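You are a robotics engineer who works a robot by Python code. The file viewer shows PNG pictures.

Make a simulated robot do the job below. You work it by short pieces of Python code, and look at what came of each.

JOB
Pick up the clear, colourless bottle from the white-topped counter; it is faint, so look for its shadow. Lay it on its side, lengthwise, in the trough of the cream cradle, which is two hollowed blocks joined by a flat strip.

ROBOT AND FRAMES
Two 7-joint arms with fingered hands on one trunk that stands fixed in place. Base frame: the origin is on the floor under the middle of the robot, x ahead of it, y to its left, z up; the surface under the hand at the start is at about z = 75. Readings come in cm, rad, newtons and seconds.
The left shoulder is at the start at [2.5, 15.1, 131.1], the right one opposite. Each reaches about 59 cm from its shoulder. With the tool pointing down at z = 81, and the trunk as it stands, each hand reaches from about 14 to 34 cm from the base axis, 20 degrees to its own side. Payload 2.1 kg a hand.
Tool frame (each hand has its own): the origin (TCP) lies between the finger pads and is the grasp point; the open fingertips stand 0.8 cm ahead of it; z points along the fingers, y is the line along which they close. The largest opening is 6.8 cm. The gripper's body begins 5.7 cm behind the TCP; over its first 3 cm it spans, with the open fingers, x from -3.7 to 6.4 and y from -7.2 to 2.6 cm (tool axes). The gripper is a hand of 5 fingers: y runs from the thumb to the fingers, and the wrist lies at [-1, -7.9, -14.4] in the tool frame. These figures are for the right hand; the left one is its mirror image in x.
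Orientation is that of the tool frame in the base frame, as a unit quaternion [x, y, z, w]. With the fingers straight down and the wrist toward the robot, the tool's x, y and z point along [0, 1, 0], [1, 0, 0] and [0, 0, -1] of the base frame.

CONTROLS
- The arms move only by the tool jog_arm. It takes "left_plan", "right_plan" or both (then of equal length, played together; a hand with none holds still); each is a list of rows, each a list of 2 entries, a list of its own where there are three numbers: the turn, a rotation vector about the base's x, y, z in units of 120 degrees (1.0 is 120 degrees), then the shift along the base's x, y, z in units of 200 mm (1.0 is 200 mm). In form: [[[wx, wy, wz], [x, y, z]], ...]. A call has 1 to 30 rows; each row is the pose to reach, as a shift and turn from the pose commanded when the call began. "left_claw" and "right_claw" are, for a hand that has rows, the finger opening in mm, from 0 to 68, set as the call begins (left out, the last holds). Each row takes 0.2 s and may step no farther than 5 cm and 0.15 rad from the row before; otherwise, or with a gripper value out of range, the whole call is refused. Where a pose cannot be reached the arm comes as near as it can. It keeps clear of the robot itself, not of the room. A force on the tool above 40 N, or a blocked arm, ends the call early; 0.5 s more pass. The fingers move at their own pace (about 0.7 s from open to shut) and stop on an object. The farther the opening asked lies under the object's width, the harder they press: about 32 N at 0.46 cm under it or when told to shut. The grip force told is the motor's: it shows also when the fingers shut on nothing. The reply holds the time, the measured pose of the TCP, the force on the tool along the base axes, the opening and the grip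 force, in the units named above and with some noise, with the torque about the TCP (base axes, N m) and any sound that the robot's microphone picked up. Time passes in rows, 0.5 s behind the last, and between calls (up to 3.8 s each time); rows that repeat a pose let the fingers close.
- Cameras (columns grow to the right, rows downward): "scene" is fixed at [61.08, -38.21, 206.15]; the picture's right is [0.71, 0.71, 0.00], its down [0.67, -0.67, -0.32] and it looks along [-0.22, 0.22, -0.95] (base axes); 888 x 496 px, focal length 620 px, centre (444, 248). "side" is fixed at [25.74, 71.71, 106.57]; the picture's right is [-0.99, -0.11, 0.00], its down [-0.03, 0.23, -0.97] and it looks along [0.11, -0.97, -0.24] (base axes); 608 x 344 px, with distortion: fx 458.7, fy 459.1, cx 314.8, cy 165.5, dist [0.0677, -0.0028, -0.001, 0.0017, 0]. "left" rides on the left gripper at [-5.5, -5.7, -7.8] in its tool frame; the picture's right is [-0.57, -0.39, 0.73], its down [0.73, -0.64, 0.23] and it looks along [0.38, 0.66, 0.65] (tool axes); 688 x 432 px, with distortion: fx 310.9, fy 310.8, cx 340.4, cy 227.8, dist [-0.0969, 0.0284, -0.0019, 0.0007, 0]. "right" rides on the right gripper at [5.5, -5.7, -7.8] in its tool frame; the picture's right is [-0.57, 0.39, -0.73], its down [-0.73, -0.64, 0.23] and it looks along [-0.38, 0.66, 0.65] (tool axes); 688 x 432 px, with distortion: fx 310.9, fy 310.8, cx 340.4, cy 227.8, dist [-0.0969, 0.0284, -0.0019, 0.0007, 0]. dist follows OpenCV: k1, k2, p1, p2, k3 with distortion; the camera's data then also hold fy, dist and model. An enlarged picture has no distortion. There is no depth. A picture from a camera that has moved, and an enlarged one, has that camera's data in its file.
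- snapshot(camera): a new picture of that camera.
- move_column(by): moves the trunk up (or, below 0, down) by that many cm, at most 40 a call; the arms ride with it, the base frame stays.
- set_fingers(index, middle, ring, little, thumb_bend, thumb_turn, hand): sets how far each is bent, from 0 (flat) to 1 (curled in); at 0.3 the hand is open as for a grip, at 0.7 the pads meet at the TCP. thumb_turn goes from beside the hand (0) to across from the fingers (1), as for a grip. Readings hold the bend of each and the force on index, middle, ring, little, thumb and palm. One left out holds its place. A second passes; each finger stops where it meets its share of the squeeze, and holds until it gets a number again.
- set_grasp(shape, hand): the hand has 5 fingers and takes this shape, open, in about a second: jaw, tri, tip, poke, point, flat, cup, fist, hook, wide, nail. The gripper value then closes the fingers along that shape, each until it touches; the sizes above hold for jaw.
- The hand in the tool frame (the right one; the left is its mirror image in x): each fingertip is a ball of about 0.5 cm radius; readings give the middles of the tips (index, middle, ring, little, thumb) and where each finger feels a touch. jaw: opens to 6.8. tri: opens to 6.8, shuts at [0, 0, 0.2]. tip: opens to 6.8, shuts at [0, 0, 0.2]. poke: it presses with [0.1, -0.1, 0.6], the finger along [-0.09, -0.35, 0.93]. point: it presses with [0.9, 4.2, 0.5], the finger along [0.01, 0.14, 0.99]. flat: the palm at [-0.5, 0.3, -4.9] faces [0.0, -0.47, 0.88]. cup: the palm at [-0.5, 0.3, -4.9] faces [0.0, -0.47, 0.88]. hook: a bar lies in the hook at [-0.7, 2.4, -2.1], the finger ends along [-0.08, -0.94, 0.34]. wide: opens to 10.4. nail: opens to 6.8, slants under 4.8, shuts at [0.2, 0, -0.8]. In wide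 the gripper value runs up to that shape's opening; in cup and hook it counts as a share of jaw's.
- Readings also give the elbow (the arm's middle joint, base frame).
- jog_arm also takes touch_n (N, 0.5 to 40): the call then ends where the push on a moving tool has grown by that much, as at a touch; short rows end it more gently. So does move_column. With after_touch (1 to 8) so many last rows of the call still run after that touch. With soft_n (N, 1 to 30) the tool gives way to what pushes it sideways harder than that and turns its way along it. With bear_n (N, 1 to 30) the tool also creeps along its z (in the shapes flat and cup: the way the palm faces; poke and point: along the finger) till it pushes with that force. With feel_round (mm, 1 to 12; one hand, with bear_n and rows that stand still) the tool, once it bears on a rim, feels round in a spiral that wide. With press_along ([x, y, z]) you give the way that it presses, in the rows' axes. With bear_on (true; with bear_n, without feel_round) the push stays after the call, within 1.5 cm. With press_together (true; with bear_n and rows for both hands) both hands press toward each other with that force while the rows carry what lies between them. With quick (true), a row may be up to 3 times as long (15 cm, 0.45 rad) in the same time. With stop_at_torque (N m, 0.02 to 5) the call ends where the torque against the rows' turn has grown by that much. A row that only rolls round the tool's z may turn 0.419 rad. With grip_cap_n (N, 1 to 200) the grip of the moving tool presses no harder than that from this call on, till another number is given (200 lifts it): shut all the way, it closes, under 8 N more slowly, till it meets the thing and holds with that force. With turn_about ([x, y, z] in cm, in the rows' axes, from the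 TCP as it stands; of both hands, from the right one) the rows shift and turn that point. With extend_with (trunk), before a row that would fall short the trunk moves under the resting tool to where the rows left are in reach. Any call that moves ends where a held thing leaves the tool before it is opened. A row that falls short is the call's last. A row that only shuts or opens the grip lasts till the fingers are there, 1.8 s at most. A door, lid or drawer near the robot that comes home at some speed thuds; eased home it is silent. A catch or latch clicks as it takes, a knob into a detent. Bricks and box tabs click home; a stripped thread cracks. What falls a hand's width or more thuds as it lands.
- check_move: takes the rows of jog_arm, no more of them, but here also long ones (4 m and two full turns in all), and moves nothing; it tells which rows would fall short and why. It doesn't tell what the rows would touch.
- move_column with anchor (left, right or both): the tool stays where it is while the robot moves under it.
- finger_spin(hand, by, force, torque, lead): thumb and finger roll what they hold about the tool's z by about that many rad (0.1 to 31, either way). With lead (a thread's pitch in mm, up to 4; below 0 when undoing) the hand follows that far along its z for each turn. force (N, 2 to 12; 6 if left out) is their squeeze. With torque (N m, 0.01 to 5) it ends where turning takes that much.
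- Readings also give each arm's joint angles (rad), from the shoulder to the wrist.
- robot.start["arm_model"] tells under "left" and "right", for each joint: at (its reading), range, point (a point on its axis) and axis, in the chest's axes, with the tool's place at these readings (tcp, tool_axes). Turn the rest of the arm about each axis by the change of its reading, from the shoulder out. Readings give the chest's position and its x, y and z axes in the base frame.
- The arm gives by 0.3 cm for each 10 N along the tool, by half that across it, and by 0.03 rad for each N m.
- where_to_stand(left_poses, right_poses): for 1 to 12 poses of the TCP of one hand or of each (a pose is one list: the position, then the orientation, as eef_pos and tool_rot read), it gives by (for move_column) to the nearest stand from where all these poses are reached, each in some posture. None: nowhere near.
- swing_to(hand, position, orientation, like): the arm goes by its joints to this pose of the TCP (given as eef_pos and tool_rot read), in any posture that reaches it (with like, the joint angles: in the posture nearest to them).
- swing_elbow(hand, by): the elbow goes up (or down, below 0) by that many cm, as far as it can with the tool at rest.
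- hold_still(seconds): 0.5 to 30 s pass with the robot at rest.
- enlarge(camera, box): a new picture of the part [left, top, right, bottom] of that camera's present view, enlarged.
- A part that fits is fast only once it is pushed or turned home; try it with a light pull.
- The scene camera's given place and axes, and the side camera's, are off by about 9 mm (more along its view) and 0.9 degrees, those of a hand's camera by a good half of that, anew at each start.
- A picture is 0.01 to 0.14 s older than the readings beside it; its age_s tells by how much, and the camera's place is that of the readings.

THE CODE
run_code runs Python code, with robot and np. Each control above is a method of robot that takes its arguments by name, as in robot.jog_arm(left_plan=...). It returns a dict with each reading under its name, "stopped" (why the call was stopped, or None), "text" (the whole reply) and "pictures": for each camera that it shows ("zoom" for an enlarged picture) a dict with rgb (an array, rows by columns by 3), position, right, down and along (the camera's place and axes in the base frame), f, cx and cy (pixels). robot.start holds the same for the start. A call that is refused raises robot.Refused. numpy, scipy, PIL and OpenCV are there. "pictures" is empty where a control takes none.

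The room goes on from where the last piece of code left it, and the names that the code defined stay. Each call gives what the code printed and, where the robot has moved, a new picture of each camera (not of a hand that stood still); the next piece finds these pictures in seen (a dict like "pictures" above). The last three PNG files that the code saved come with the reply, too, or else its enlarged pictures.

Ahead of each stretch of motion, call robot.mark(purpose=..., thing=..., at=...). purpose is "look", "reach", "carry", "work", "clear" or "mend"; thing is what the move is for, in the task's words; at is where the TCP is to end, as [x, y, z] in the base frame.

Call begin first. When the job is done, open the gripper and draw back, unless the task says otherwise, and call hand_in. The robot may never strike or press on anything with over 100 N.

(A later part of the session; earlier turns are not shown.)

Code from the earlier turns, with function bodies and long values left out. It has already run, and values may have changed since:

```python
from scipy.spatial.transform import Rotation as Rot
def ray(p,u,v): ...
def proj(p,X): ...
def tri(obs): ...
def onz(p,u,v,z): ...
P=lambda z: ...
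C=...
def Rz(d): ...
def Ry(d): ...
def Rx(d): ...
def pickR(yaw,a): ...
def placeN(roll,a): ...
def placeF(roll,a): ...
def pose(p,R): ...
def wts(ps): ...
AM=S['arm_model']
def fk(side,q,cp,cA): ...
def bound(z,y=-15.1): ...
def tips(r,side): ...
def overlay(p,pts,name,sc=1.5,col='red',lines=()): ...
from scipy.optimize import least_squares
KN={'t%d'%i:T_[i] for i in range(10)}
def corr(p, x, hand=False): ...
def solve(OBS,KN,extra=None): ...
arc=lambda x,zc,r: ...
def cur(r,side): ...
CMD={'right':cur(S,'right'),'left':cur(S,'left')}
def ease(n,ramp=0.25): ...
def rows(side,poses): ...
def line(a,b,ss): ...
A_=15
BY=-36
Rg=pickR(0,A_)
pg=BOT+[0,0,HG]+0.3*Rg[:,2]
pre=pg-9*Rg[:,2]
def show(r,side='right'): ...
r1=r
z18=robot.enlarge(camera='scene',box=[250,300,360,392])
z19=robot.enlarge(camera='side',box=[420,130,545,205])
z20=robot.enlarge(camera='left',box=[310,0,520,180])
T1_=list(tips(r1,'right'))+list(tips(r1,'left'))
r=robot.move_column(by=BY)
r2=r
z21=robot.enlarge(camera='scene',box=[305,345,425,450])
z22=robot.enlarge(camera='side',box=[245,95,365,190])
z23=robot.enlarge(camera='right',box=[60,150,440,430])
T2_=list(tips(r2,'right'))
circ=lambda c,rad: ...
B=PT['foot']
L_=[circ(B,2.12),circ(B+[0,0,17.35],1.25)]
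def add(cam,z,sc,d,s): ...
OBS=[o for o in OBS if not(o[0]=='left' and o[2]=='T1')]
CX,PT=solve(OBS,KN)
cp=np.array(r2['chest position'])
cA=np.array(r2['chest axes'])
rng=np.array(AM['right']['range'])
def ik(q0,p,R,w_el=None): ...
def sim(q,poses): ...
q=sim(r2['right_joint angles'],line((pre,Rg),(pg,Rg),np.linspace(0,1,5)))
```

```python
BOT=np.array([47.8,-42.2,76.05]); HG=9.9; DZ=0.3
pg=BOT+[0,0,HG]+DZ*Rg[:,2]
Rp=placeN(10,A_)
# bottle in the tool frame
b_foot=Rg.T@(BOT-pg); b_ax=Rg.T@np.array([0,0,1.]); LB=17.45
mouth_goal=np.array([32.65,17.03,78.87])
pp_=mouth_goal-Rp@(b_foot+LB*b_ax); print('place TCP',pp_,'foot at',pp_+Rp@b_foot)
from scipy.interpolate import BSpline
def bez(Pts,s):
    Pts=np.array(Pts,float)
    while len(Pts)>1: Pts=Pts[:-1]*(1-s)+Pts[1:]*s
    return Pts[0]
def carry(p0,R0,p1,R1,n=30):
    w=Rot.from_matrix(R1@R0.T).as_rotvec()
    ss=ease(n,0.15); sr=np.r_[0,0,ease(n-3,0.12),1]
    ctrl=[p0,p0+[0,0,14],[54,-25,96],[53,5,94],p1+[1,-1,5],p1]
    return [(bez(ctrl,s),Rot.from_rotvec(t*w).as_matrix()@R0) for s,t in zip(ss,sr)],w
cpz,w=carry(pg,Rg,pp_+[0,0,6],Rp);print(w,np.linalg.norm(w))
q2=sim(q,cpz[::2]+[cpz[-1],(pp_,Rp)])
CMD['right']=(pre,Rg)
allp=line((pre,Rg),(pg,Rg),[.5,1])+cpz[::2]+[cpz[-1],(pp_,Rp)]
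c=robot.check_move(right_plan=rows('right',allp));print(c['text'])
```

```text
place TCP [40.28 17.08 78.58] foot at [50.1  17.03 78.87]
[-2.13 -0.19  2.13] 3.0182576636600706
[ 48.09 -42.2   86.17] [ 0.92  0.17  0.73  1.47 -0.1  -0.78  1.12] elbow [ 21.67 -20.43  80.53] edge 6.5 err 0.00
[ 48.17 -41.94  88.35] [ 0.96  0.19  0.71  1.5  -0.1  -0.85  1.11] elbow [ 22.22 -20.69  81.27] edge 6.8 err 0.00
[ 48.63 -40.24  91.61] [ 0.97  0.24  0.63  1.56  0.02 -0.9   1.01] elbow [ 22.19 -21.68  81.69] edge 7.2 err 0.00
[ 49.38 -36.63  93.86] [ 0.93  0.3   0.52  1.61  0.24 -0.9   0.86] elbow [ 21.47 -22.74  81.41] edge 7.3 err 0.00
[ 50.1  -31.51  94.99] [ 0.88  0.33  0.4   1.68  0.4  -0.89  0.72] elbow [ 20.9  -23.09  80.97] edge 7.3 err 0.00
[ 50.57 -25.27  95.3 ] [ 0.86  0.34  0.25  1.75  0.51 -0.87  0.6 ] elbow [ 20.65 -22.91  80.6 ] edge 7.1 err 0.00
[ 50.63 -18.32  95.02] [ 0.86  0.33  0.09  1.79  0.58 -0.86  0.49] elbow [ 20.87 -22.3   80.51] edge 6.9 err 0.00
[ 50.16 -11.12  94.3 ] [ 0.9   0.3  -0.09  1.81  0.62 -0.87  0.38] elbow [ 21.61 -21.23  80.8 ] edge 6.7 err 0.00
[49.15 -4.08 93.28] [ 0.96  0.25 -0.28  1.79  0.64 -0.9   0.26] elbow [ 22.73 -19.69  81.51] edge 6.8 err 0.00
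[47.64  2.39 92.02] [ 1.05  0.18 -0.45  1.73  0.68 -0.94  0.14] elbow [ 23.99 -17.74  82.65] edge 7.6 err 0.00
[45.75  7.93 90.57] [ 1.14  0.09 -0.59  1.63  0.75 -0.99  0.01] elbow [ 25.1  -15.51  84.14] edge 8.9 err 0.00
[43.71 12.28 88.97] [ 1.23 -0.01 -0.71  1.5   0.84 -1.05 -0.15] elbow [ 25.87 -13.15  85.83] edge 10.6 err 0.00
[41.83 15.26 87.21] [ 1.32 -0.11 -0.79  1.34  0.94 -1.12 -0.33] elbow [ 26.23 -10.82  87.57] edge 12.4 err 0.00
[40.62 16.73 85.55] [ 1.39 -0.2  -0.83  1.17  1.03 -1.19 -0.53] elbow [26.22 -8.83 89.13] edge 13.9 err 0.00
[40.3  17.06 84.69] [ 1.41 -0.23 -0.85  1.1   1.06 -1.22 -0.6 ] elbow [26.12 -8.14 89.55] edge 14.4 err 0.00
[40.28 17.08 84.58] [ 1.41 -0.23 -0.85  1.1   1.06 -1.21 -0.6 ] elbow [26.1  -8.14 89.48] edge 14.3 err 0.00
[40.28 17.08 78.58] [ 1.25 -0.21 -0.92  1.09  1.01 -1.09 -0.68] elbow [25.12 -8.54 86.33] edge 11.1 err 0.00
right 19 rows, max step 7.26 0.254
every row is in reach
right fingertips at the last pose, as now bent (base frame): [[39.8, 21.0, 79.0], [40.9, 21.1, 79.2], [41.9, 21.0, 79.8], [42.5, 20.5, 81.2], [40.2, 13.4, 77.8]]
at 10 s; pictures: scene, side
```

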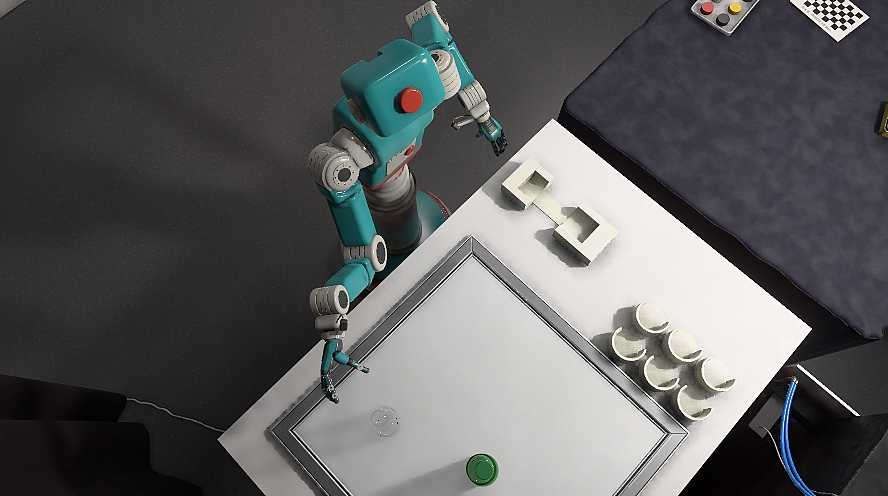

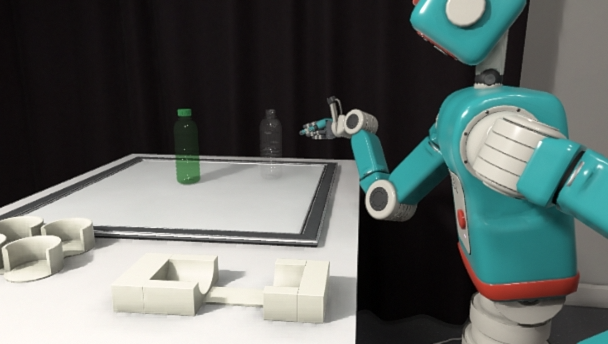

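```python
robot.mark(purpose='reach',thing='clear bottle',at=[float(x) for x in pg])
r=robot.swing_elbow(hand='right',by=5)
show(r)
```

```text
stopped None t 10.6
  right_eef_pos [39.21, -42.1, 88.4]
  right_tool_rot [0.795, 0.0, 0.607, 0.0]
  right_force [0.0, -0.1, 1.0]
  right_moment [0.02, 0.0, 0.0]
  right_grip_width 6.75
  right_gripper_force 0.1
  right_shape jaw
  right_bend [0.3, 0.3, 0.3, 0.3, 0.3, 0.97]
  right_finger forces [0.1, 0.0, 0.0, 0.0, 0.0, 0.1]
  right_fingertips [[0.4, 3.77, 0.16], [-0.67, 3.89, 0.28], [-1.82, 3.92, 0.04], [-2.74, 3.72, -1.32], [-0.01, -3.84, 0.14]]
  right_joint angles [1.11, -0.077, 1.176, 1.997, 0.016, -1.196, 0.51]
  right_elbow [24.0, -15.96, 82.85]
  trunk travel left (down, up) [-19.0, 71.3]
  chest position [4.24, -0.02, 95.15]
  chest axes [[0.9842, -0.0001, -0.1773], [0.0, 1.0, -0.0005], [0.1773, 0.0004, 0.9842]]
at 11 s; pictures: scene, side
```

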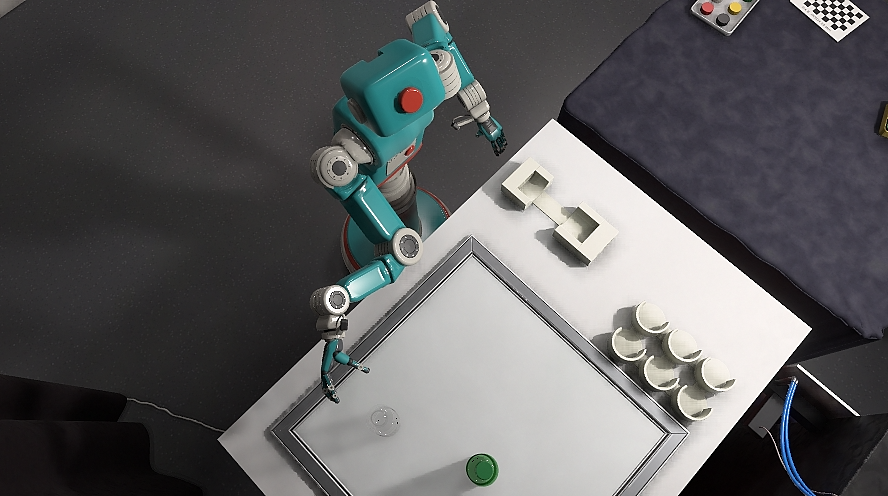

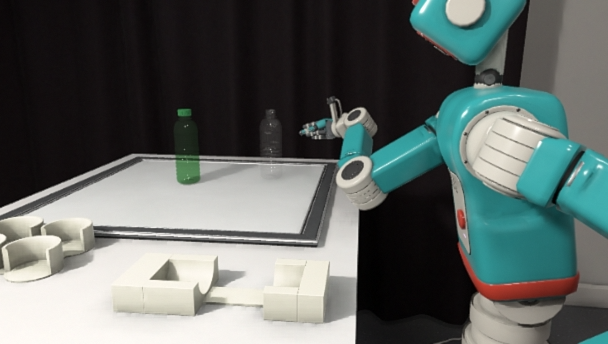

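```python
r3=r
q=sim(r3['right_joint angles'],line((pre,Rg),(pg,Rg),np.linspace(0,1,3)))
q2=sim(q,cpz[::2]+[cpz[-1],(pp_,Rp)])
c=robot.check_move(right_plan=rows('right',allp));print(c['text'])
```

```text
[ 39.34 -42.17  88.35] [ 1.11 -0.07  1.18  1.97  0.02 -1.17  0.51] elbow [ 24.13 -15.83  82.59] edge 7.5 err 0.00
[ 43.71 -42.19  87.11] [ 1.15 -0.08  1.16  1.75 -0.03 -0.96  0.53] elbow [ 24.61 -15.68  83.33] edge 8.2 err 0.00
[ 48.09 -42.2   85.87] [ 1.2  -0.04  1.15  1.47 -0.08 -0.74  0.55] elbow [ 25.21 -16.42  84.42] edge 9.2 err 0.00
[ 48.09 -42.2   86.17] [ 1.21 -0.04  1.15  1.47 -0.09 -0.75  0.56] elbow [ 25.29 -16.41  84.58] edge 9.4 err 0.00
[ 48.17 -41.94  88.35] [ 1.26 -0.04  1.12  1.5  -0.14 -0.8   0.56] elbow [ 25.77 -16.37  85.53] edge 10.3 err 0.00
[ 48.63 -40.24  91.61] [ 1.26 -0.02  1.03  1.56 -0.04 -0.9   0.47] elbow [ 25.85 -16.66  85.75] edge 10.5 err 0.00
[ 49.38 -36.63  93.86] [ 1.2  -0.01  0.92  1.61  0.15 -0.99  0.31] elbow [ 25.44 -16.74  84.91] edge 9.7 err 0.00
[ 50.1  -31.51  94.99] [ 1.14 -0.04  0.81  1.68  0.3  -1.06  0.17] elbow [ 24.93 -15.93  83.87] edge 8.7 err 0.00
[ 50.57 -25.27  95.3 ] [ 1.08 -0.1   0.68  1.74  0.41 -1.11  0.04] elbow [ 24.3  -14.52  82.82] edge 7.7 err 0.00
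[ 50.63 -18.32  95.02] [ 1.02 -0.16  0.54  1.79  0.47 -1.15 -0.07] elbow [ 23.57 -12.82  81.95] edge 7.0 err 0.00
[ 50.16 -11.12  94.3 ] [ 0.97 -0.22  0.37  1.81  0.5  -1.18 -0.18] elbow [ 22.87 -11.12  81.42] edge 6.7 err 0.00
[49.15 -4.08 93.28] [ 0.94 -0.27  0.2   1.79  0.49 -1.21 -0.28] elbow [22.36 -9.57 81.33] edge 6.8 err 0.00
[47.64  2.39 92.02] [ 0.94 -0.32  0.03  1.73  0.48 -1.25 -0.37] elbow [22.16 -8.24 81.69] edge 7.2 err 0.00
[45.75  7.93 90.57] [ 0.98 -0.36 -0.12  1.63  0.48 -1.29 -0.45] elbow [22.27 -7.06 82.51] edge 7.9 err 0.00
[43.71 12.28 88.97] [ 1.03 -0.4  -0.23  1.5   0.5  -1.34 -0.54] elbow [22.59 -6.   83.72] edge 8.9 err 0.00
[41.83 15.26 87.21] [ 1.12 -0.4  -0.36  1.34  0.58 -1.38 -0.62] elbow [23.34 -5.64 85.28] edge 10.3 err 0.00
[40.62 16.73 85.55] [ 1.23 -0.4  -0.47  1.17  0.68 -1.4  -0.71] elbow [24.11 -5.4  87.11] edge 12.0 err 0.00
[40.3  17.06 84.69] [ 1.26 -0.4  -0.52  1.1   0.73 -1.4  -0.76] elbow [24.3  -5.31 87.7 ] edge 12.5 err 0.00
[40.28 17.08 84.58] [ 1.26 -0.4  -0.52  1.1   0.73 -1.4  -0.76] elbow [24.27 -5.31 87.63] edge 12.5 err 0.00
[40.28 17.08 78.58] [ 1.1  -0.37 -0.58  1.09  0.7  -1.27 -0.85] elbow [23.04 -5.84 84.57] edge 9.6 err 0.00
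right 19 rows, max step 7.26 0.254
every row is in reach
right fingertips at the last pose, as now bent (base frame): [[39.8, 21.0, 79.0], [40.9, 21.1, 79.2], [41.9, 21.0, 79.8], [42.5, 20.5, 81.2], [40.2, 13.4, 77.8]]
at 11 s; pictures: scene, side
```

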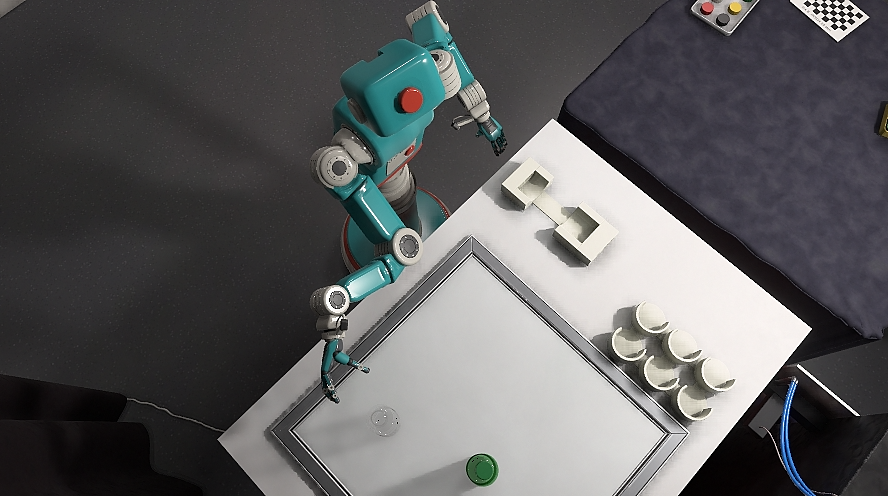

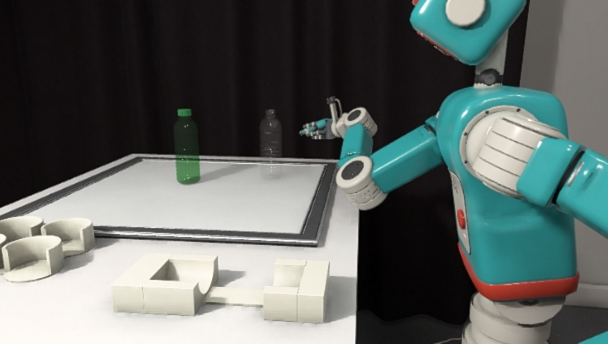

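```python
CMD['right']=(np.array([39.23,-42.1,88.4]),Rg)
pg=np.array([48.09,-42.28,85.87])
ss=ease(9,0.3)
pr=line(CMD['right'],(pg,Rg),ss)
pr=[(np.array([p[0],-42.1+(pg[1]+42.1)*min(1,s*2.5),p[2]]),R) for (p,R),s in zip(pr,ss)]
robot.mark(purpose='reach',thing='clear bottle',at=[float(x) for x in pg])
r=robot.jog_arm(right_plan=rows('right',pr)); CMD['right']=pr[-1]
show(r); r4=r
z24=robot.enlarge(camera='scene',box=[335,370,435,450])
z25=robot.enlarge(camera='side',box=[230,95,330,190])
```

```text
right 9 rows, max step 1.46 0
stopped None t 12.7
  right_eef_pos [48.16, -42.2, 86.06]
  right_tool_rot [0.795, -0.001, 0.606, 0.002]
  right_force [0.3, 0.1, 0.9]
  right_moment [0.03, 0.02, -0.01]
  right_grip_width 6.75
  right_gripper_force 0.0
  right_shape jaw
  right_bend [0.3, 0.3, 0.3, 0.3, 0.3, 0.97]
  right_finger forces [0.1, 0.0, 0.1, 0.0, 0.0, 0.1]
  right_fingertips [[0.4, 3.77, 0.16], [-0.67, 3.89, 0.28], [-1.82, 3.92, 0.04], [-2.74, 3.72, -1.32], [-0.01, -3.84, 0.14]]
  right_joint angles [1.091, 0.019, 0.988, 1.491, -0.101, -0.77, 0.768]
  right_elbow [23.78, -17.68, 82.59]
  right joints allow a turn about the tool's z of [1.92, -1.92]
  trunk travel left (down, up) [-19.0, 71.3]
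  chest position [4.27, 0.02, 95.07]
  chest axes [[0.9841, 0.0, -0.1778], [0.0, 1.0, -0.0002], [0.1778, 0.0002, 0.9841]]
at 13 s; pictures: scene, right, side, 317_zoom.png, 318_zoom.png
```

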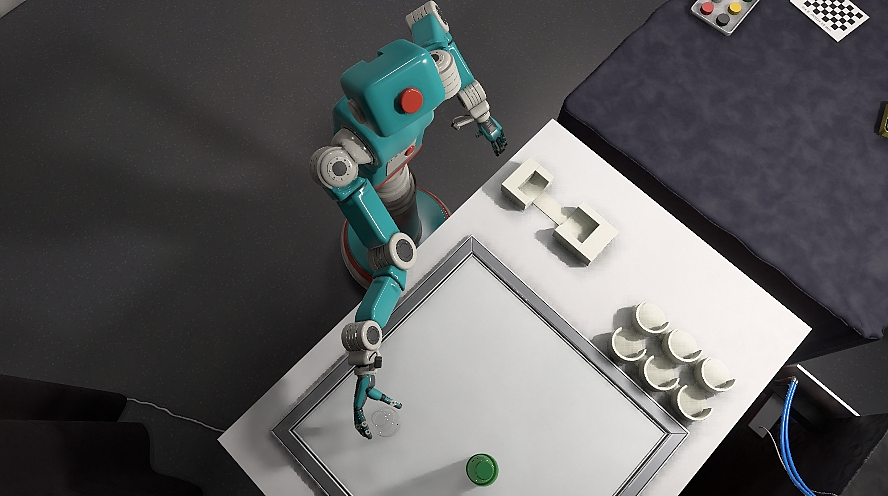

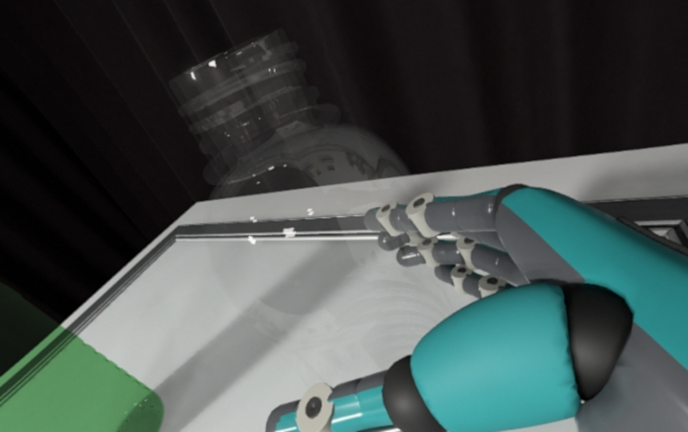

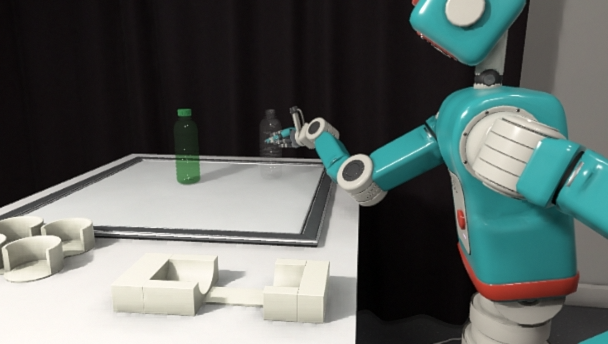

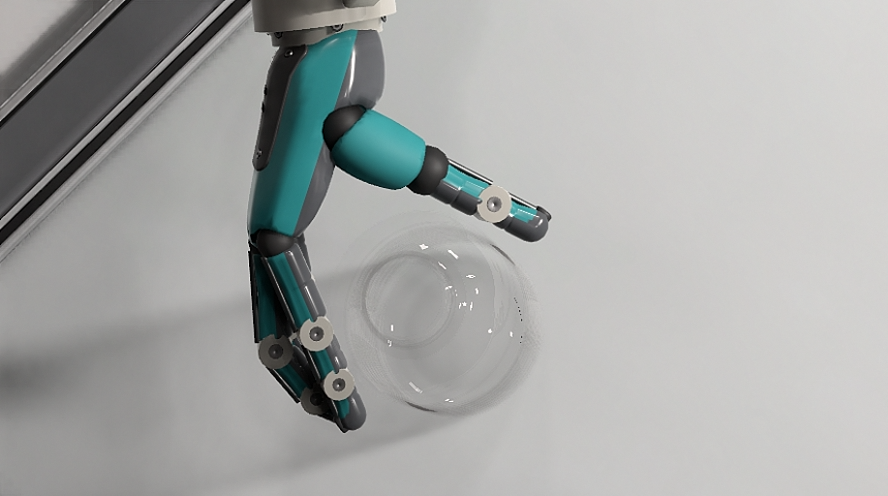

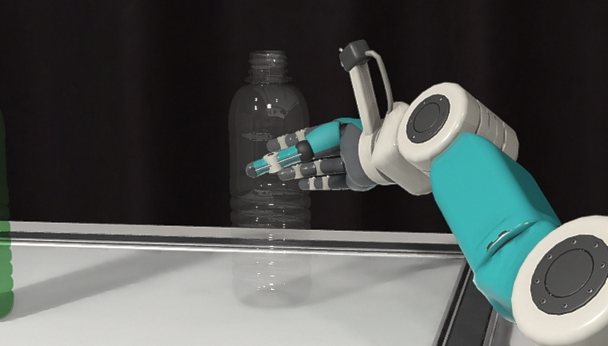

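```python
robot.mark(purpose='reach',thing='clear bottle',at=[float(x) for x in pg])
r=robot.jog_arm(right_plan=[[[0,0,0],[0,0,0]]],right_claw=0,grip_cap_n=10)
print(r['text']); r5=r
z26=robot.enlarge(camera='scene',box=[335,370,435,450])
z27=robot.enlarge(camera='side',box=[230,95,330,190])
```

```text
t: 13.6
left_eef_pos: [12.98, 26.16, 57.85]
left_tool_rot: [0.707, 0.707, 0.0, -0.001]
left_force: [0.1, -0.3, -1.5]
left_mean force: [0.08, 0.16, -0.19]
left_moment: [0.0, 0.04, 0.02]
left_grip_width: 6.78
left_gripper_force: 0.1
left_shape: jaw
left_bend: [0.3, 0.3, 0.3, 0.3, 0.3, 0.97]
left_finger forces: [0.1, 0.0, 0.0, 0.0, 0.0, 0.0]
left_fingertips: [[-0.49, 3.78, 0.23], [0.76, 3.94, 0.26], [1.82, 3.94, -0.05], [2.81, 3.7, -1.31], [0.07, -3.94, 0.12]]
left_joint angles: [-1.037, 0.569, 0.258, 2.093, 0.337, -0.297, 0.288]
left_elbow: [-10.05, 27.12, 86.23]
right_eef_pos: [48.14, -42.21, 86.06]
right_tool_rot: [0.795, -0.001, 0.606, 0.002]
right_force: [0.0, 1.0, -1.0]
right_mean force: [0.01, -0.06, -0.13]
right_moment: [-0.01, -0.02, 0.01]
right_grip_width: 5.21
right_gripper_force: 7.5
right_shape: jaw
right_bend: [0.39, 0.4, 0.4, 0.43, 0.39, 0.98]
right_finger forces: [0.0, 0.6, 0.5, 0.0, 1.2, 0.1]
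right_fingertips: [[0.39, 3.12, 0.27], [-0.69, 2.91, 0.28], [-1.78, 2.99, 0.0], [-2.8, 3.0, -0.87], [0.13, -3.31, 0.13]]
right_touch: [-, [-0.71, 2.61, 0.18], [-1.8, 2.58, -0.02], -, [0.05, -2.87, 0.08]]
right_joint angles: [1.089, 0.019, 0.988, 1.491, -0.101, -0.771, 0.768]
right_elbow: [23.78, -17.68, 82.59]
right joints allow a turn about the tool's z of: [1.92, -1.92]
trunk travel left (down, up): [-19.0, 71.3]
chest position: [4.27, 0.01, 95.07]
chest axes: [[0.9841, 0.0, -0.1778], [0.0, 1.0, -0.0002], [0.1778, 0.0001, 0.9841]]
at 14 s; pictures: scene, right, side, 321_zoom.png, 322_zoom.png
```

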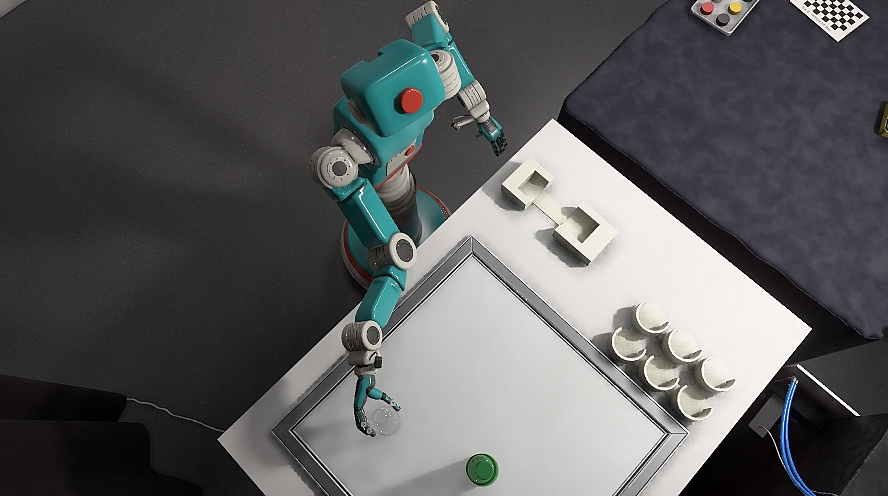

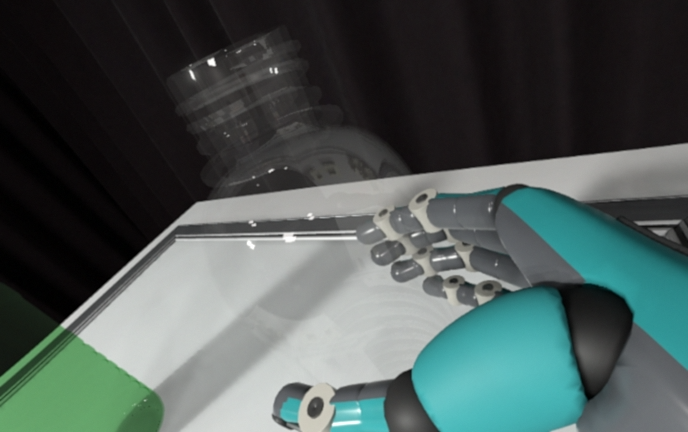

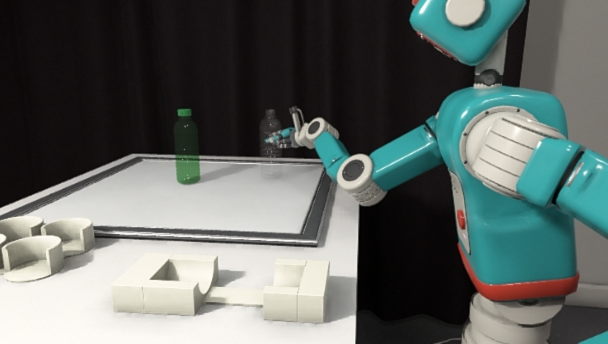

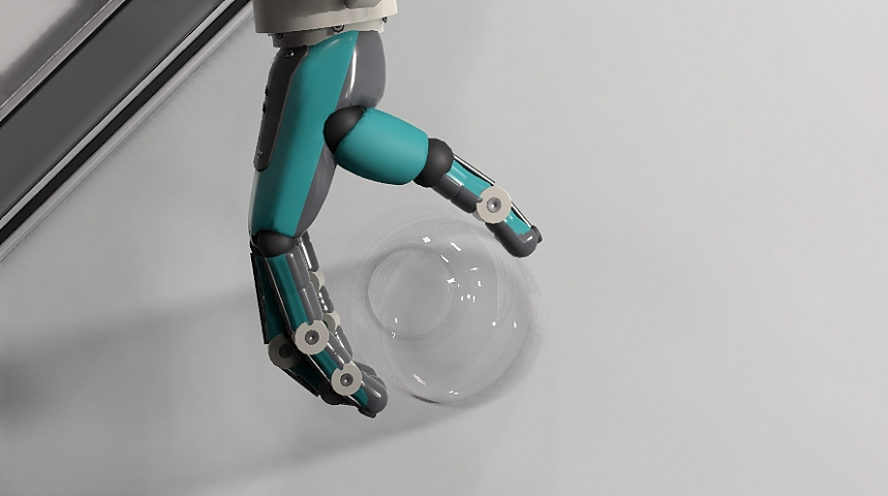

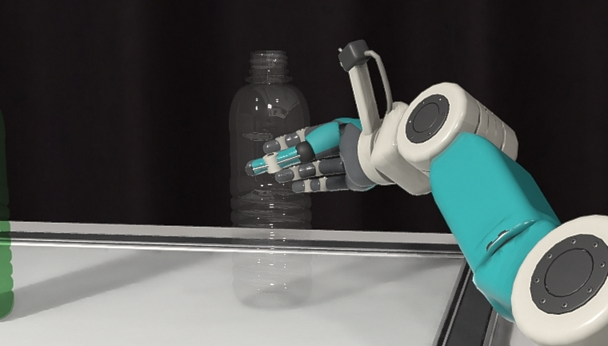

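```python
s=robot.snapshot(camera='right'); print(s['text'])
```

```text
taken
at 14 s; pictures: none, as the robot has not moved
```

```python
r=robot.hold_still(seconds=0.5); show(r); r6=r
z26=robot.enlarge(camera='scene',box=[335,370,435,450])
z27=robot.enlarge(camera='side',box=[230,95,330,190])
```

```text
stopped None t 14.1
  right_eef_pos [48.14, -42.21, 86.06]
  right_tool_rot [0.795, -0.001, 0.606, 0.002]
  right_force [-0.5, 0.4, -0.1]
  right_mean force [0.15, -0.21, -0.02]
  right_moment [-0.01, 0.02, -0.01]
  right_grip_width 4.97
  right_gripper_force 10.1
  right_shape jaw
  right_bend [0.41, 0.41, 0.41, 0.45, 0.42, 0.98]
  right_finger forces [4.5, 1.9, 1.0, 1.4, 8.7, 0.1]
  right_fingertips [[0.35, 2.83, 0.26], [-0.69, 2.91, 0.28], [-1.78, 2.99, 0.0], [-2.8, 2.72, -0.76], [0.15, -3.06, 0.2]]
  right_touch [[0.45, 2.58, 0.25], [-0.71, 2.67, 0.21], [-1.82, 2.63, 0.04], [-2.76, 2.4, -1.0], [0.14, -2.66, 0.11]]
  right_joint angles [1.089, 0.019, 0.988, 1.491, -0.101, -0.771, 0.768]
  right_elbow [23.78, -17.68, 82.59]
  trunk travel left (down, up) [-19.0, 71.3]
  chest position [4.27, 0.01, 95.07]
  chest axes [[0.9841, 0.0, -0.1778], [0.0, 1.0, -0.0002], [0.1778, 0.0002, 0.9841]]
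at 14 s; pictures: scene, side, 326_zoom.png, 327_zoom.png
```

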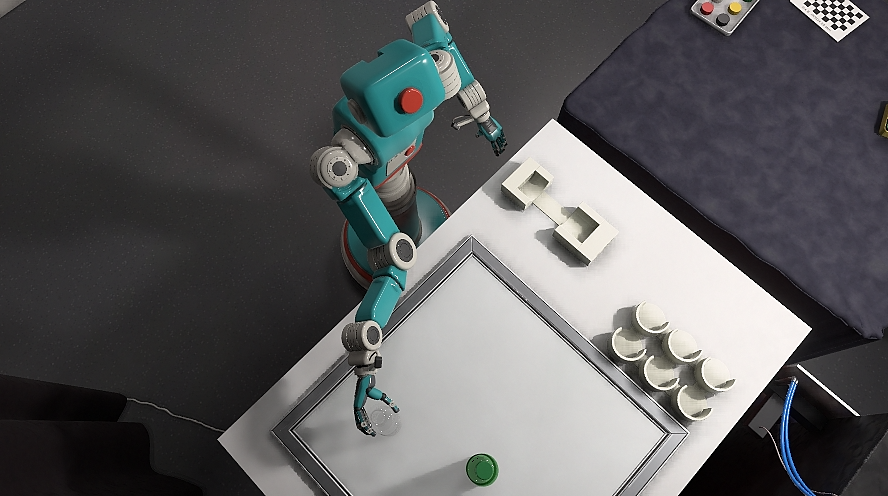

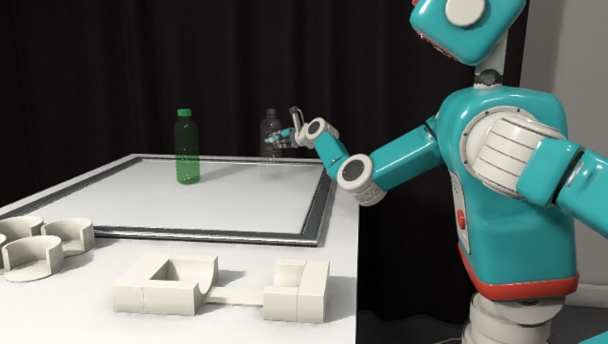

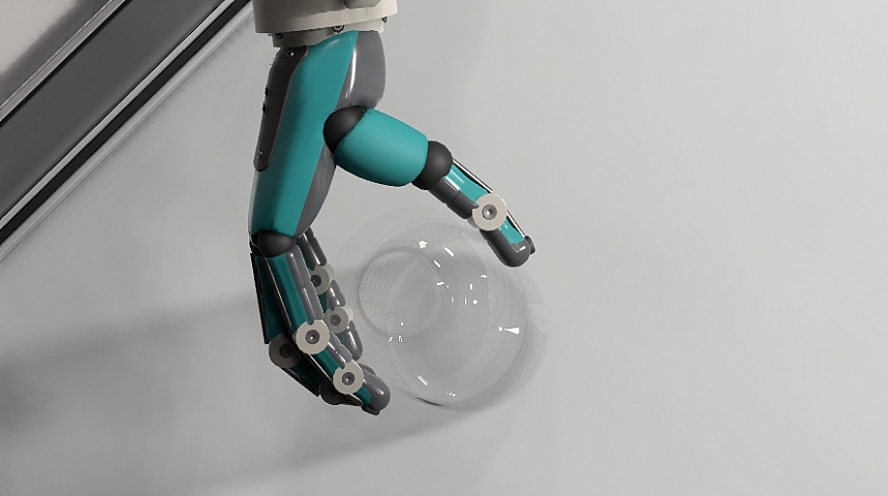

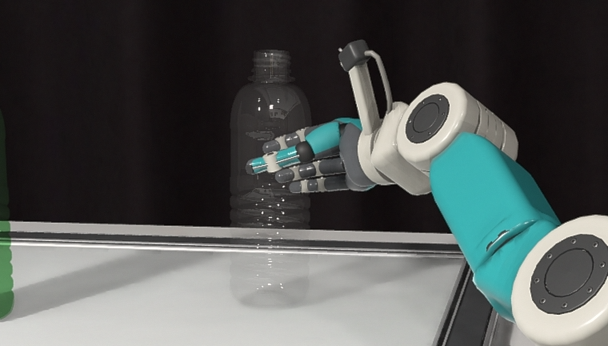

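```python
CMD['right']=(np.array([48.13,-42.22,86.04]),Rot.from_quat([0.795,-0.001,0.6065,0.001]).as_matrix())
p0,R0=CMD['right']
bf=np.array([47.85,-42.18,76.05]); bm=np.array([47.52,-42.22,93.5])
b_foot=R0.T@(bf-p0); b_ax=R0.T@(bm-bf); b_ax/=np.linalg.norm(b_ax); print(b_foot,b_ax)
def align(R,ax_t,goal):
    a=R@ax_t; w=np.cross(a,goal); return Rot.from_rotvec(w/np.linalg.norm(w)*np.arcsin(np.linalg.norm(w))).as_matrix()@R
Rp=align(placeN(10,A_),b_ax,np.array([-1.,0,0]))
pp_=mouth_goal-Rp@(b_foot+LB*b_ax); print(pp_,Rp)
def carry(p0,R0,p1,R1,n=30):
    w=Rot.from_matrix(R1@R0.T).as_rotvec()
    ss=ease(n,0.15); sr=np.r_[0,0,ease(n-3,0.12),1]
    ctrl=[p0,p0+[0,0,17],[55,-25,99],[55,5,98],p1+[1,-1,6],p1]
    return [(bez(ctrl,s),Rot.from_rotvec(t*w).as_matrix()@R0) for s,t in zip(ss,sr)],w
cpz,w=carry(p0,R0,pp_+[0,0,5.5],Rp);print(w)
for p,R in cpz[::3]:
    seg=np.array([p+R@(b_foot+t*b_ax) for t in np.linspace(0,LB,10)])
    print(p,'low %.1f'%(seg[:,2].min()-2.85*np.sqrt(1-(R@b_ax)[2]**2)),'green %.1f'%(np.linalg.norm(seg[:,:2]-[67.4,-35.5],axis=1).min()-5.7))
q2=sim(r6['right_joint angles'],cpz[::2]+[cpz[-1],(pp_,Rp)])
rr=rows('right',cpz)
print(robot.check_move(right_plan=rr)['text'])
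```

```text
[-9.71 -0.04  2.37] [ 0.96  0.   -0.28]
[40.12 17.13 78.41] [[-0.96 -0.    0.28]
 [ 0.05  0.98  0.17]
 [-0.28  0.17 -0.94]]
[-2.15 -0.18  2.11]
[ 48.13 -42.22  86.41] low 76.4 green 15.0
[ 48.42 -41.4   91.01] low 80.9 green 14.6
[ 49.68 -36.64  95.95] low 85.6 green 12.1
[ 50.98 -28.51  97.88] low 88.0 green 9.1
[ 51.47 -18.32  97.83] low 89.0 green 10.7
[50.64 -7.54 96.43] low 89.2 green 18.2
[48.41  2.41 94.05] low 88.5 green 28.1
[45.16 10.3  90.92] low 87.0 green 37.6
[41.86 15.3  87.31] low 84.5 green 45.4
[40.24 17.01 84.44] low 82.0 green 49.3
[ 48.13 -42.22  86.41] [ 1.1   0.02  0.99  1.47 -0.12 -0.77  0.77] elbow [ 24.18 -17.64  82.92] edge 7.8 err 0.00
[ 48.23 -41.96  89.06] [ 1.16  0.03  0.96  1.51 -0.16 -0.84  0.77] elbow [ 24.85 -17.74  84.04] edge 8.9 err 0.00
[ 48.77 -40.26  93.08] [ 1.19  0.07  0.86  1.55 -0.07 -0.93  0.68] elbow [ 25.16 -18.37  84.8 ] edge 9.6 err 0.00
[ 49.68 -36.64  95.95] [ 1.17  0.1   0.75  1.59  0.12 -1.    0.52] elbow [ 24.96 -18.84  84.58] edge 9.4 err 0.00
[ 50.6  -31.52  97.5 ] [ 1.13  0.09  0.63  1.64  0.28 -1.04  0.39] elbow [ 24.72 -18.44  84.02] edge 8.8 err 0.00
[ 51.26 -25.27  98.05] [ 1.09  0.06  0.5   1.7   0.39 -1.07  0.26] elbow [ 24.45 -17.46  83.32] edge 8.2 err 0.00
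[ 51.47 -18.32  97.83] [ 1.05  0.01  0.35  1.74  0.47 -1.09  0.15] elbow [ 24.19 -16.14  82.7 ] edge 7.6 err 0.00
[ 51.08 -11.11  97.02] [ 1.03 -0.04  0.19  1.75  0.51 -1.11  0.04] elbow [ 23.99 -14.69  82.36] edge 7.3 err 0.00
[50.04 -4.07 95.73] [ 1.02 -0.09  0.02  1.73  0.54 -1.13 -0.06] elbow [ 23.91 -13.19  82.38] edge 7.3 err 0.00
[48.41  2.41 94.05] [ 1.04 -0.14 -0.14  1.68  0.56 -1.16 -0.16] elbow [ 23.96 -11.7   82.76] edge 7.7 err 0.00
[46.31  7.96 92.03] [ 1.07 -0.19 -0.29  1.59  0.59 -1.19 -0.27] elbow [ 24.09 -10.22  83.46] edge 8.4 err 0.00
[44.01 12.31 89.76] [ 1.12 -0.24 -0.41  1.49  0.63 -1.24 -0.38] elbow [24.22 -8.79 84.4 ] edge 9.3 err 0.00
[41.86 15.3  87.31] [ 1.17 -0.3  -0.51  1.35  0.69 -1.3  -0.52] elbow [24.33 -7.45 85.53] edge 10.4 err 0.00
[40.49 16.77 85.11] [ 1.23 -0.34 -0.57  1.21  0.74 -1.35 -0.66] elbow [24.45 -6.37 86.79] edge 11.6 err 0.00
[40.14 17.1  84.04] [ 1.25 -0.36 -0.6   1.14  0.76 -1.36 -0.73] elbow [24.42 -6.   87.13] edge 12.0 err 0.00
[40.12 17.13 83.91] [ 1.24 -0.36 -0.6   1.15  0.76 -1.36 -0.73] elbow [24.39 -6.   87.05] edge 11.9 err 0.00
[40.12 17.13 78.41] [ 1.1  -0.33 -0.65  1.13  0.74 -1.23 -0.81] elbow [23.22 -6.5  84.31] edge 9.3 err 0.00
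right 30 rows, max step 3.65 0.127
every row is in reach
right fingertips at the last pose, as now bent (base frame): [[39.8, 20.1, 83.8], [40.8, 20.1, 84.2], [41.8, 20.0, 84.8], [42.6, 19.5, 85.7], [40.1, 14.2, 83.0]]
at 14 s; pictures: scene, side
```

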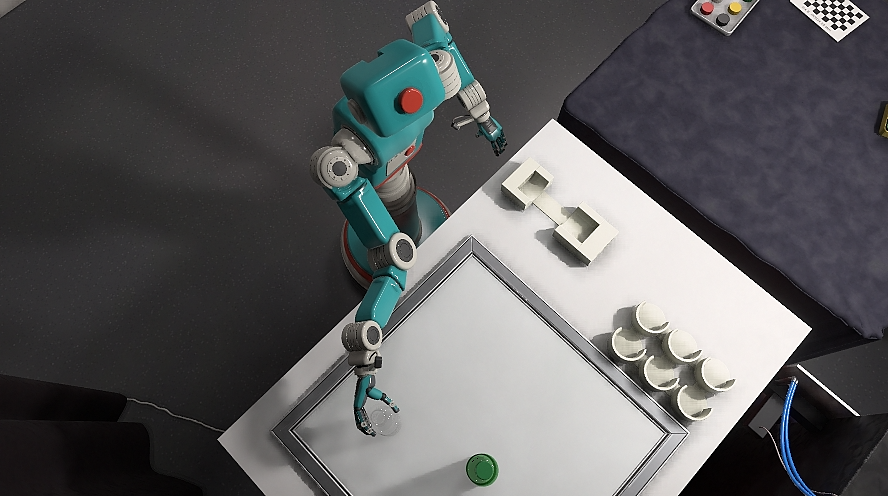

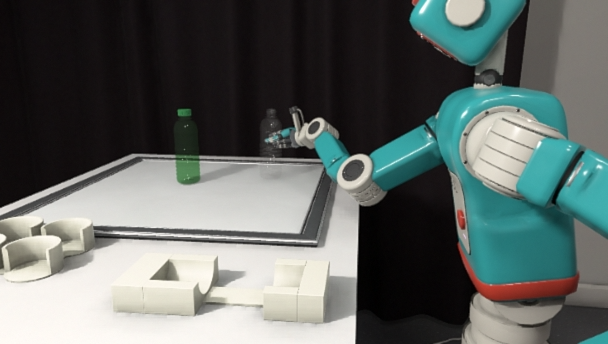

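```python
robot.mark(purpose='carry',thing='clear bottle',at=[float(x) for x in cpz[-1][0]])
r=robot.jog_arm(right_plan=rr); CMD['right']=cpz[-1]
show(r); r7=r
z28=robot.enlarge(camera='scene',box=[480,145,640,280])
z29=robot.enlarge(camera='side',box=[95,170,345,335])
```

```text
stopped stopped in row 11 (right hand): the held thing left the tool; the commanded pose is now the measured one t 16.8
  right_eef_pos [50.93, -30.62, 97.58]
  right_tool_rot [0.73, 0.345, 0.588, 0.049]
  right_force [1.0, 0.0, 0.1]
  right_moment [0.0, -0.03, 0.03]
  right_grip_width 1.5
  right_gripper_force 0.0
  right_shape jaw
  right_bend [0.62, 0.58, 0.54, 0.5, 0.64, 1.0]
  right_finger forces [0.0, 0.1, 0.0, 0.1, 0.0, 0.1]
  right_fingertips [[0.44, 1.17, 0.26], [-0.7, 1.36, 0.21], [-1.85, 1.94, 0.0], [-2.8, 2.35, -0.73], [0.0, -1.01, 0.21]]
  right_joint angles [1.033, 0.216, 0.468, 1.674, 0.335, -1.0, 0.572]
  right_elbow [23.3, -20.77, 82.75]
  right joints allow a turn about the tool's z of [2.269, -1.745]
  trunk travel left (down, up) [-19.0, 71.3]
  chest position [4.26, -0.01, 95.1]
  chest axes [[0.9841, 0.0, -0.1776], [0.0, 1.0, 0.0001], [0.1776, -0.0001, 0.9841]]
at 17 s; pictures: scene, right, side, 332_zoom.png, 333_zoom.png
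```

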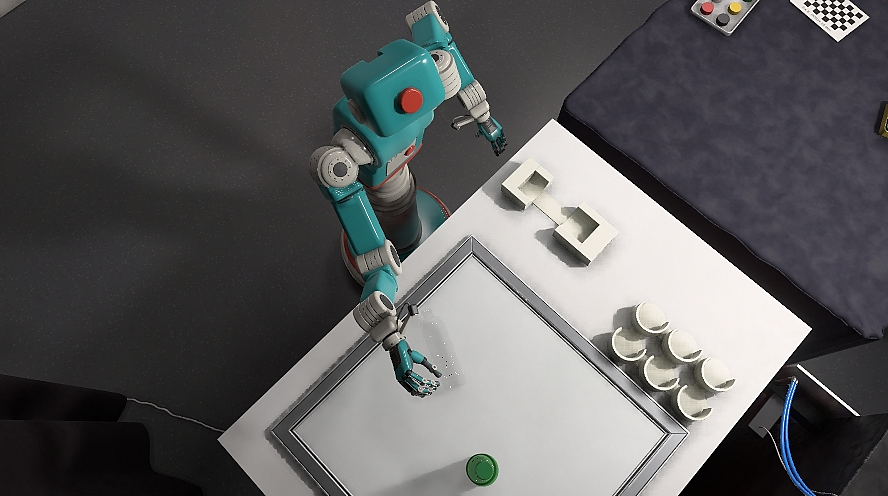

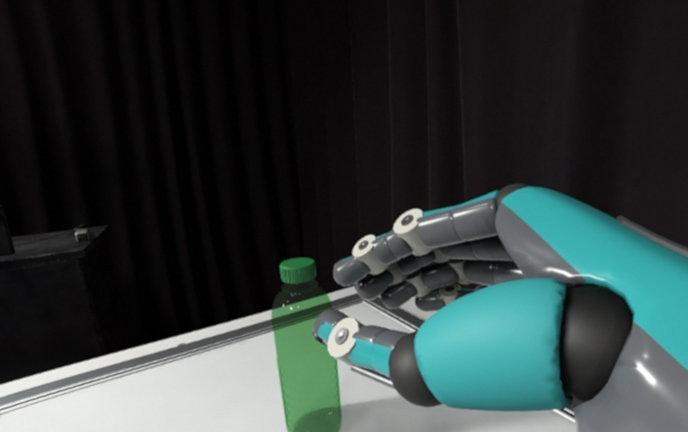

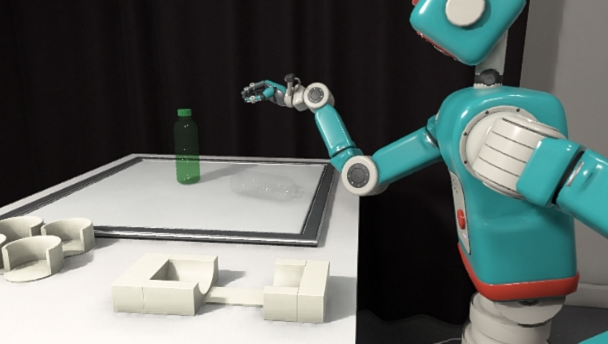

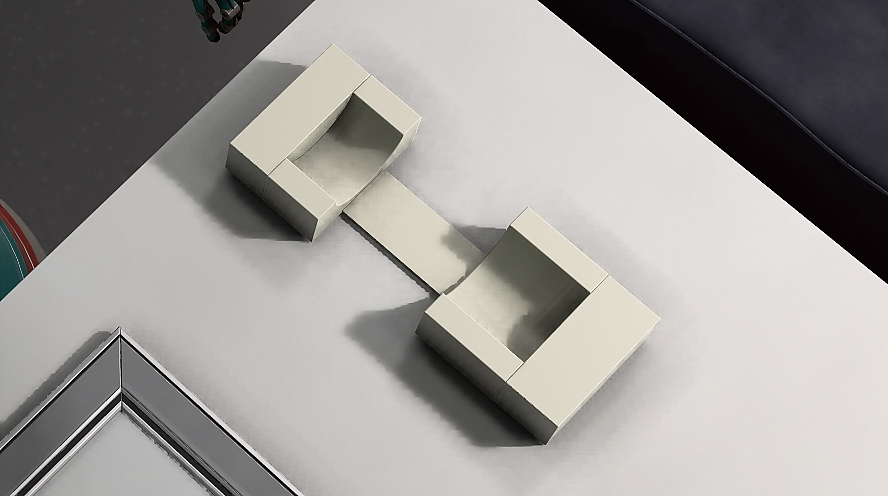

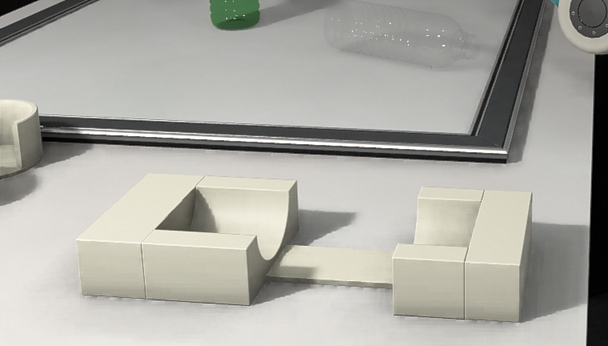

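```python
print(r['text'])
z30=robot.enlarge(camera='scene',box=[370,290,510,410])
z31=robot.enlarge(camera='side',box=[200,150,340,225])
print(P(z30)['age_s'])
```

```text
t: 16.8
left_eef_pos: [12.97, 26.15, 57.86]
left_tool_rot: [0.707, 0.707, 0.0, -0.001]
left_force: [-0.9, 0.3, -1.1]
left_moment: [0.0, 0.02, -0.01]
left_grip_width: 6.78
left_gripper_force: 0.0
left_shape: jaw
left_bend: [0.3, 0.3, 0.3, 0.3, 0.3, 0.97]
left_finger forces: [0.1, 0.1, 0.0, 0.1, 0.0, 0.1]
left_fingertips: [[-0.49, 3.78, 0.23], [0.76, 3.94, 0.26], [1.82, 3.94, -0.05], [2.81, 3.7, -1.31], [0.07, -3.94, 0.12]]
left_joint angles: [-1.035, 0.569, 0.258, 2.093, 0.337, -0.295, 0.288]
left_elbow: [-10.05, 27.12, 86.23]
right_eef_pos: [50.93, -30.62, 97.58]
right_tool_rot: [0.73, 0.345, 0.588, 0.049]
right_force: [1.0, 0.0, 0.1]
right_moment: [0.0, -0.03, 0.03]
right_grip_width: 1.5
right_gripper_force: 0.0
right_shape: jaw
right_bend: [0.62, 0.58, 0.54, 0.5, 0.64, 1.0]
right_finger forces: [0.0, 0.1, 0.0, 0.1, 0.0, 0.1]
right_fingertips: [[0.44, 1.17, 0.26], [-0.7, 1.36, 0.21], [-1.85, 1.94, 0.0], [-2.8, 2.35, -0.73], [0.0, -1.01, 0.21]]
right_joint angles: [1.033, 0.216, 0.468, 1.674, 0.335, -1.0, 0.572]
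right_elbow: [23.3, -20.77, 82.75]
right joints allow a turn about the tool's z of: [2.269, -1.745]
trunk travel left (down, up): [-19.0, 71.3]
chest position: [4.26, -0.01, 95.1]
chest axes: [[0.9841, 0.0, -0.1776], [0.0, 1.0, 0.0001], [0.1776, -0.0001, 0.9841]]
heard: thud
stopped in row 11 (right hand): the held thing left the tool; the commanded pose is now the measured one
0.114
at 19 s; pictures: 335_zoom.png, 336_zoom.png
```

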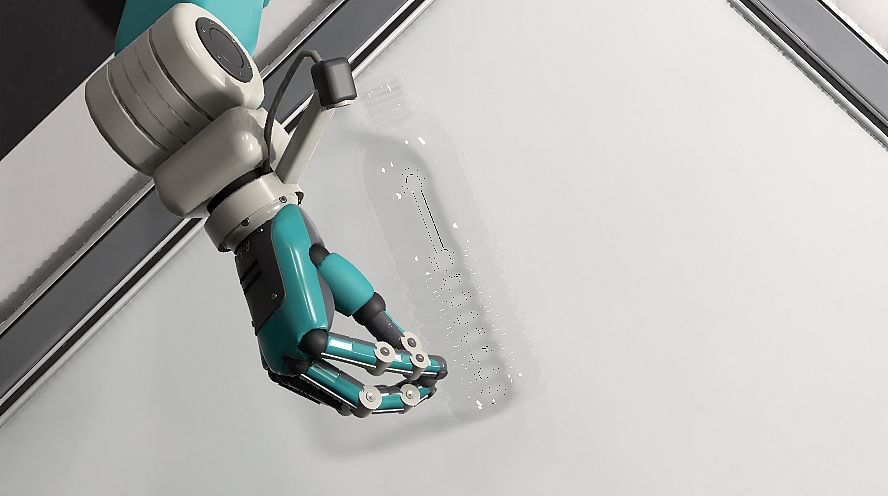

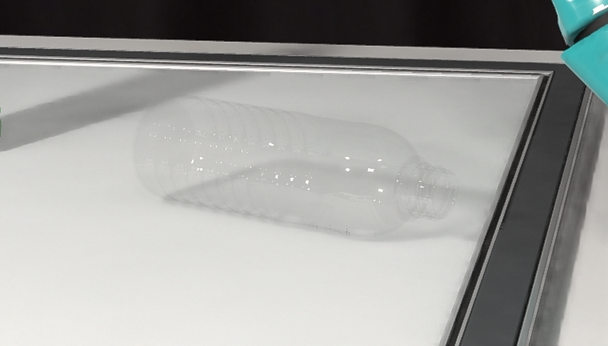

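```python
z32=robot.enlarge(camera='scene',box=[385,295,495,400])
z33=robot.enlarge(camera='side',box=[220,160,320,215])
p30=corr(P(z30),CX['scene']);p31=corr(P(z31),CX['side']);p32=corr(P(z32),CX['scene']);p33=corr(P(z33),CX['side'])
c1=onz(p30,411,178,76.05);c2=onz(p30,492,392,76.05);print(c1,c2)
u=(c1-c2)/np.linalg.norm(c1-c2);print('axis to neck',u,np.degrees(np.arctan2(u[1],u[0])))
m,e=tri([(p30,377,85),(p31,443,195)]);print('mouth',m,e)
prof=[(0,2.0),(0.3,2.5),(1,2.85),(8,2.85),(8.4,2.77),(11.6,2.77),(12,2.85),(13,2.8),(14,2.5),(14.8,1.9),(15.2,1.25),(17.45,1.25)]
def bottle_lines(foot,ax,p):
    view=foot+8*ax-p['position'];sd=np.cross(ax,view);sd/=np.linalg.norm(sd);up=np.cross(ax,sd)
    L=[[foot+h*ax+s*r_*sd for h,r_ in prof] for s in(-1,1)]
    for h,r_ in((0,2.0),(17.45,1.25)): L.append([foot+h*ax+r_*(np.cos(t)*sd+np.sin(t)*up) for t in np.linspace(0,2*np.pi,30)])
    return L
mouth=c1+u*((m-c1)@u);mouth[2]=78.85;foot=mouth-LB*u;print(foot,mouth)
overlay(p32,[c1,c2],'a.png',2,lines=bottle_lines(foot,u,p32));overlay(p33,[],'b.png',2.4,lines=bottle_lines(foot,u,p33))
```

```text
[ 41.17 -22.72  76.05] [ 51.76 -27.59  76.05]
axis to neck [-0.91  0.42  0.  ] 155.31580383768312
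mouth [ 36.94 -20.81  78.59] [0.03, 0.03]
[ 52.81 -28.07  78.85] [ 36.95 -20.78  78.85]
at 19 s; pictures: a.png, b.png
```

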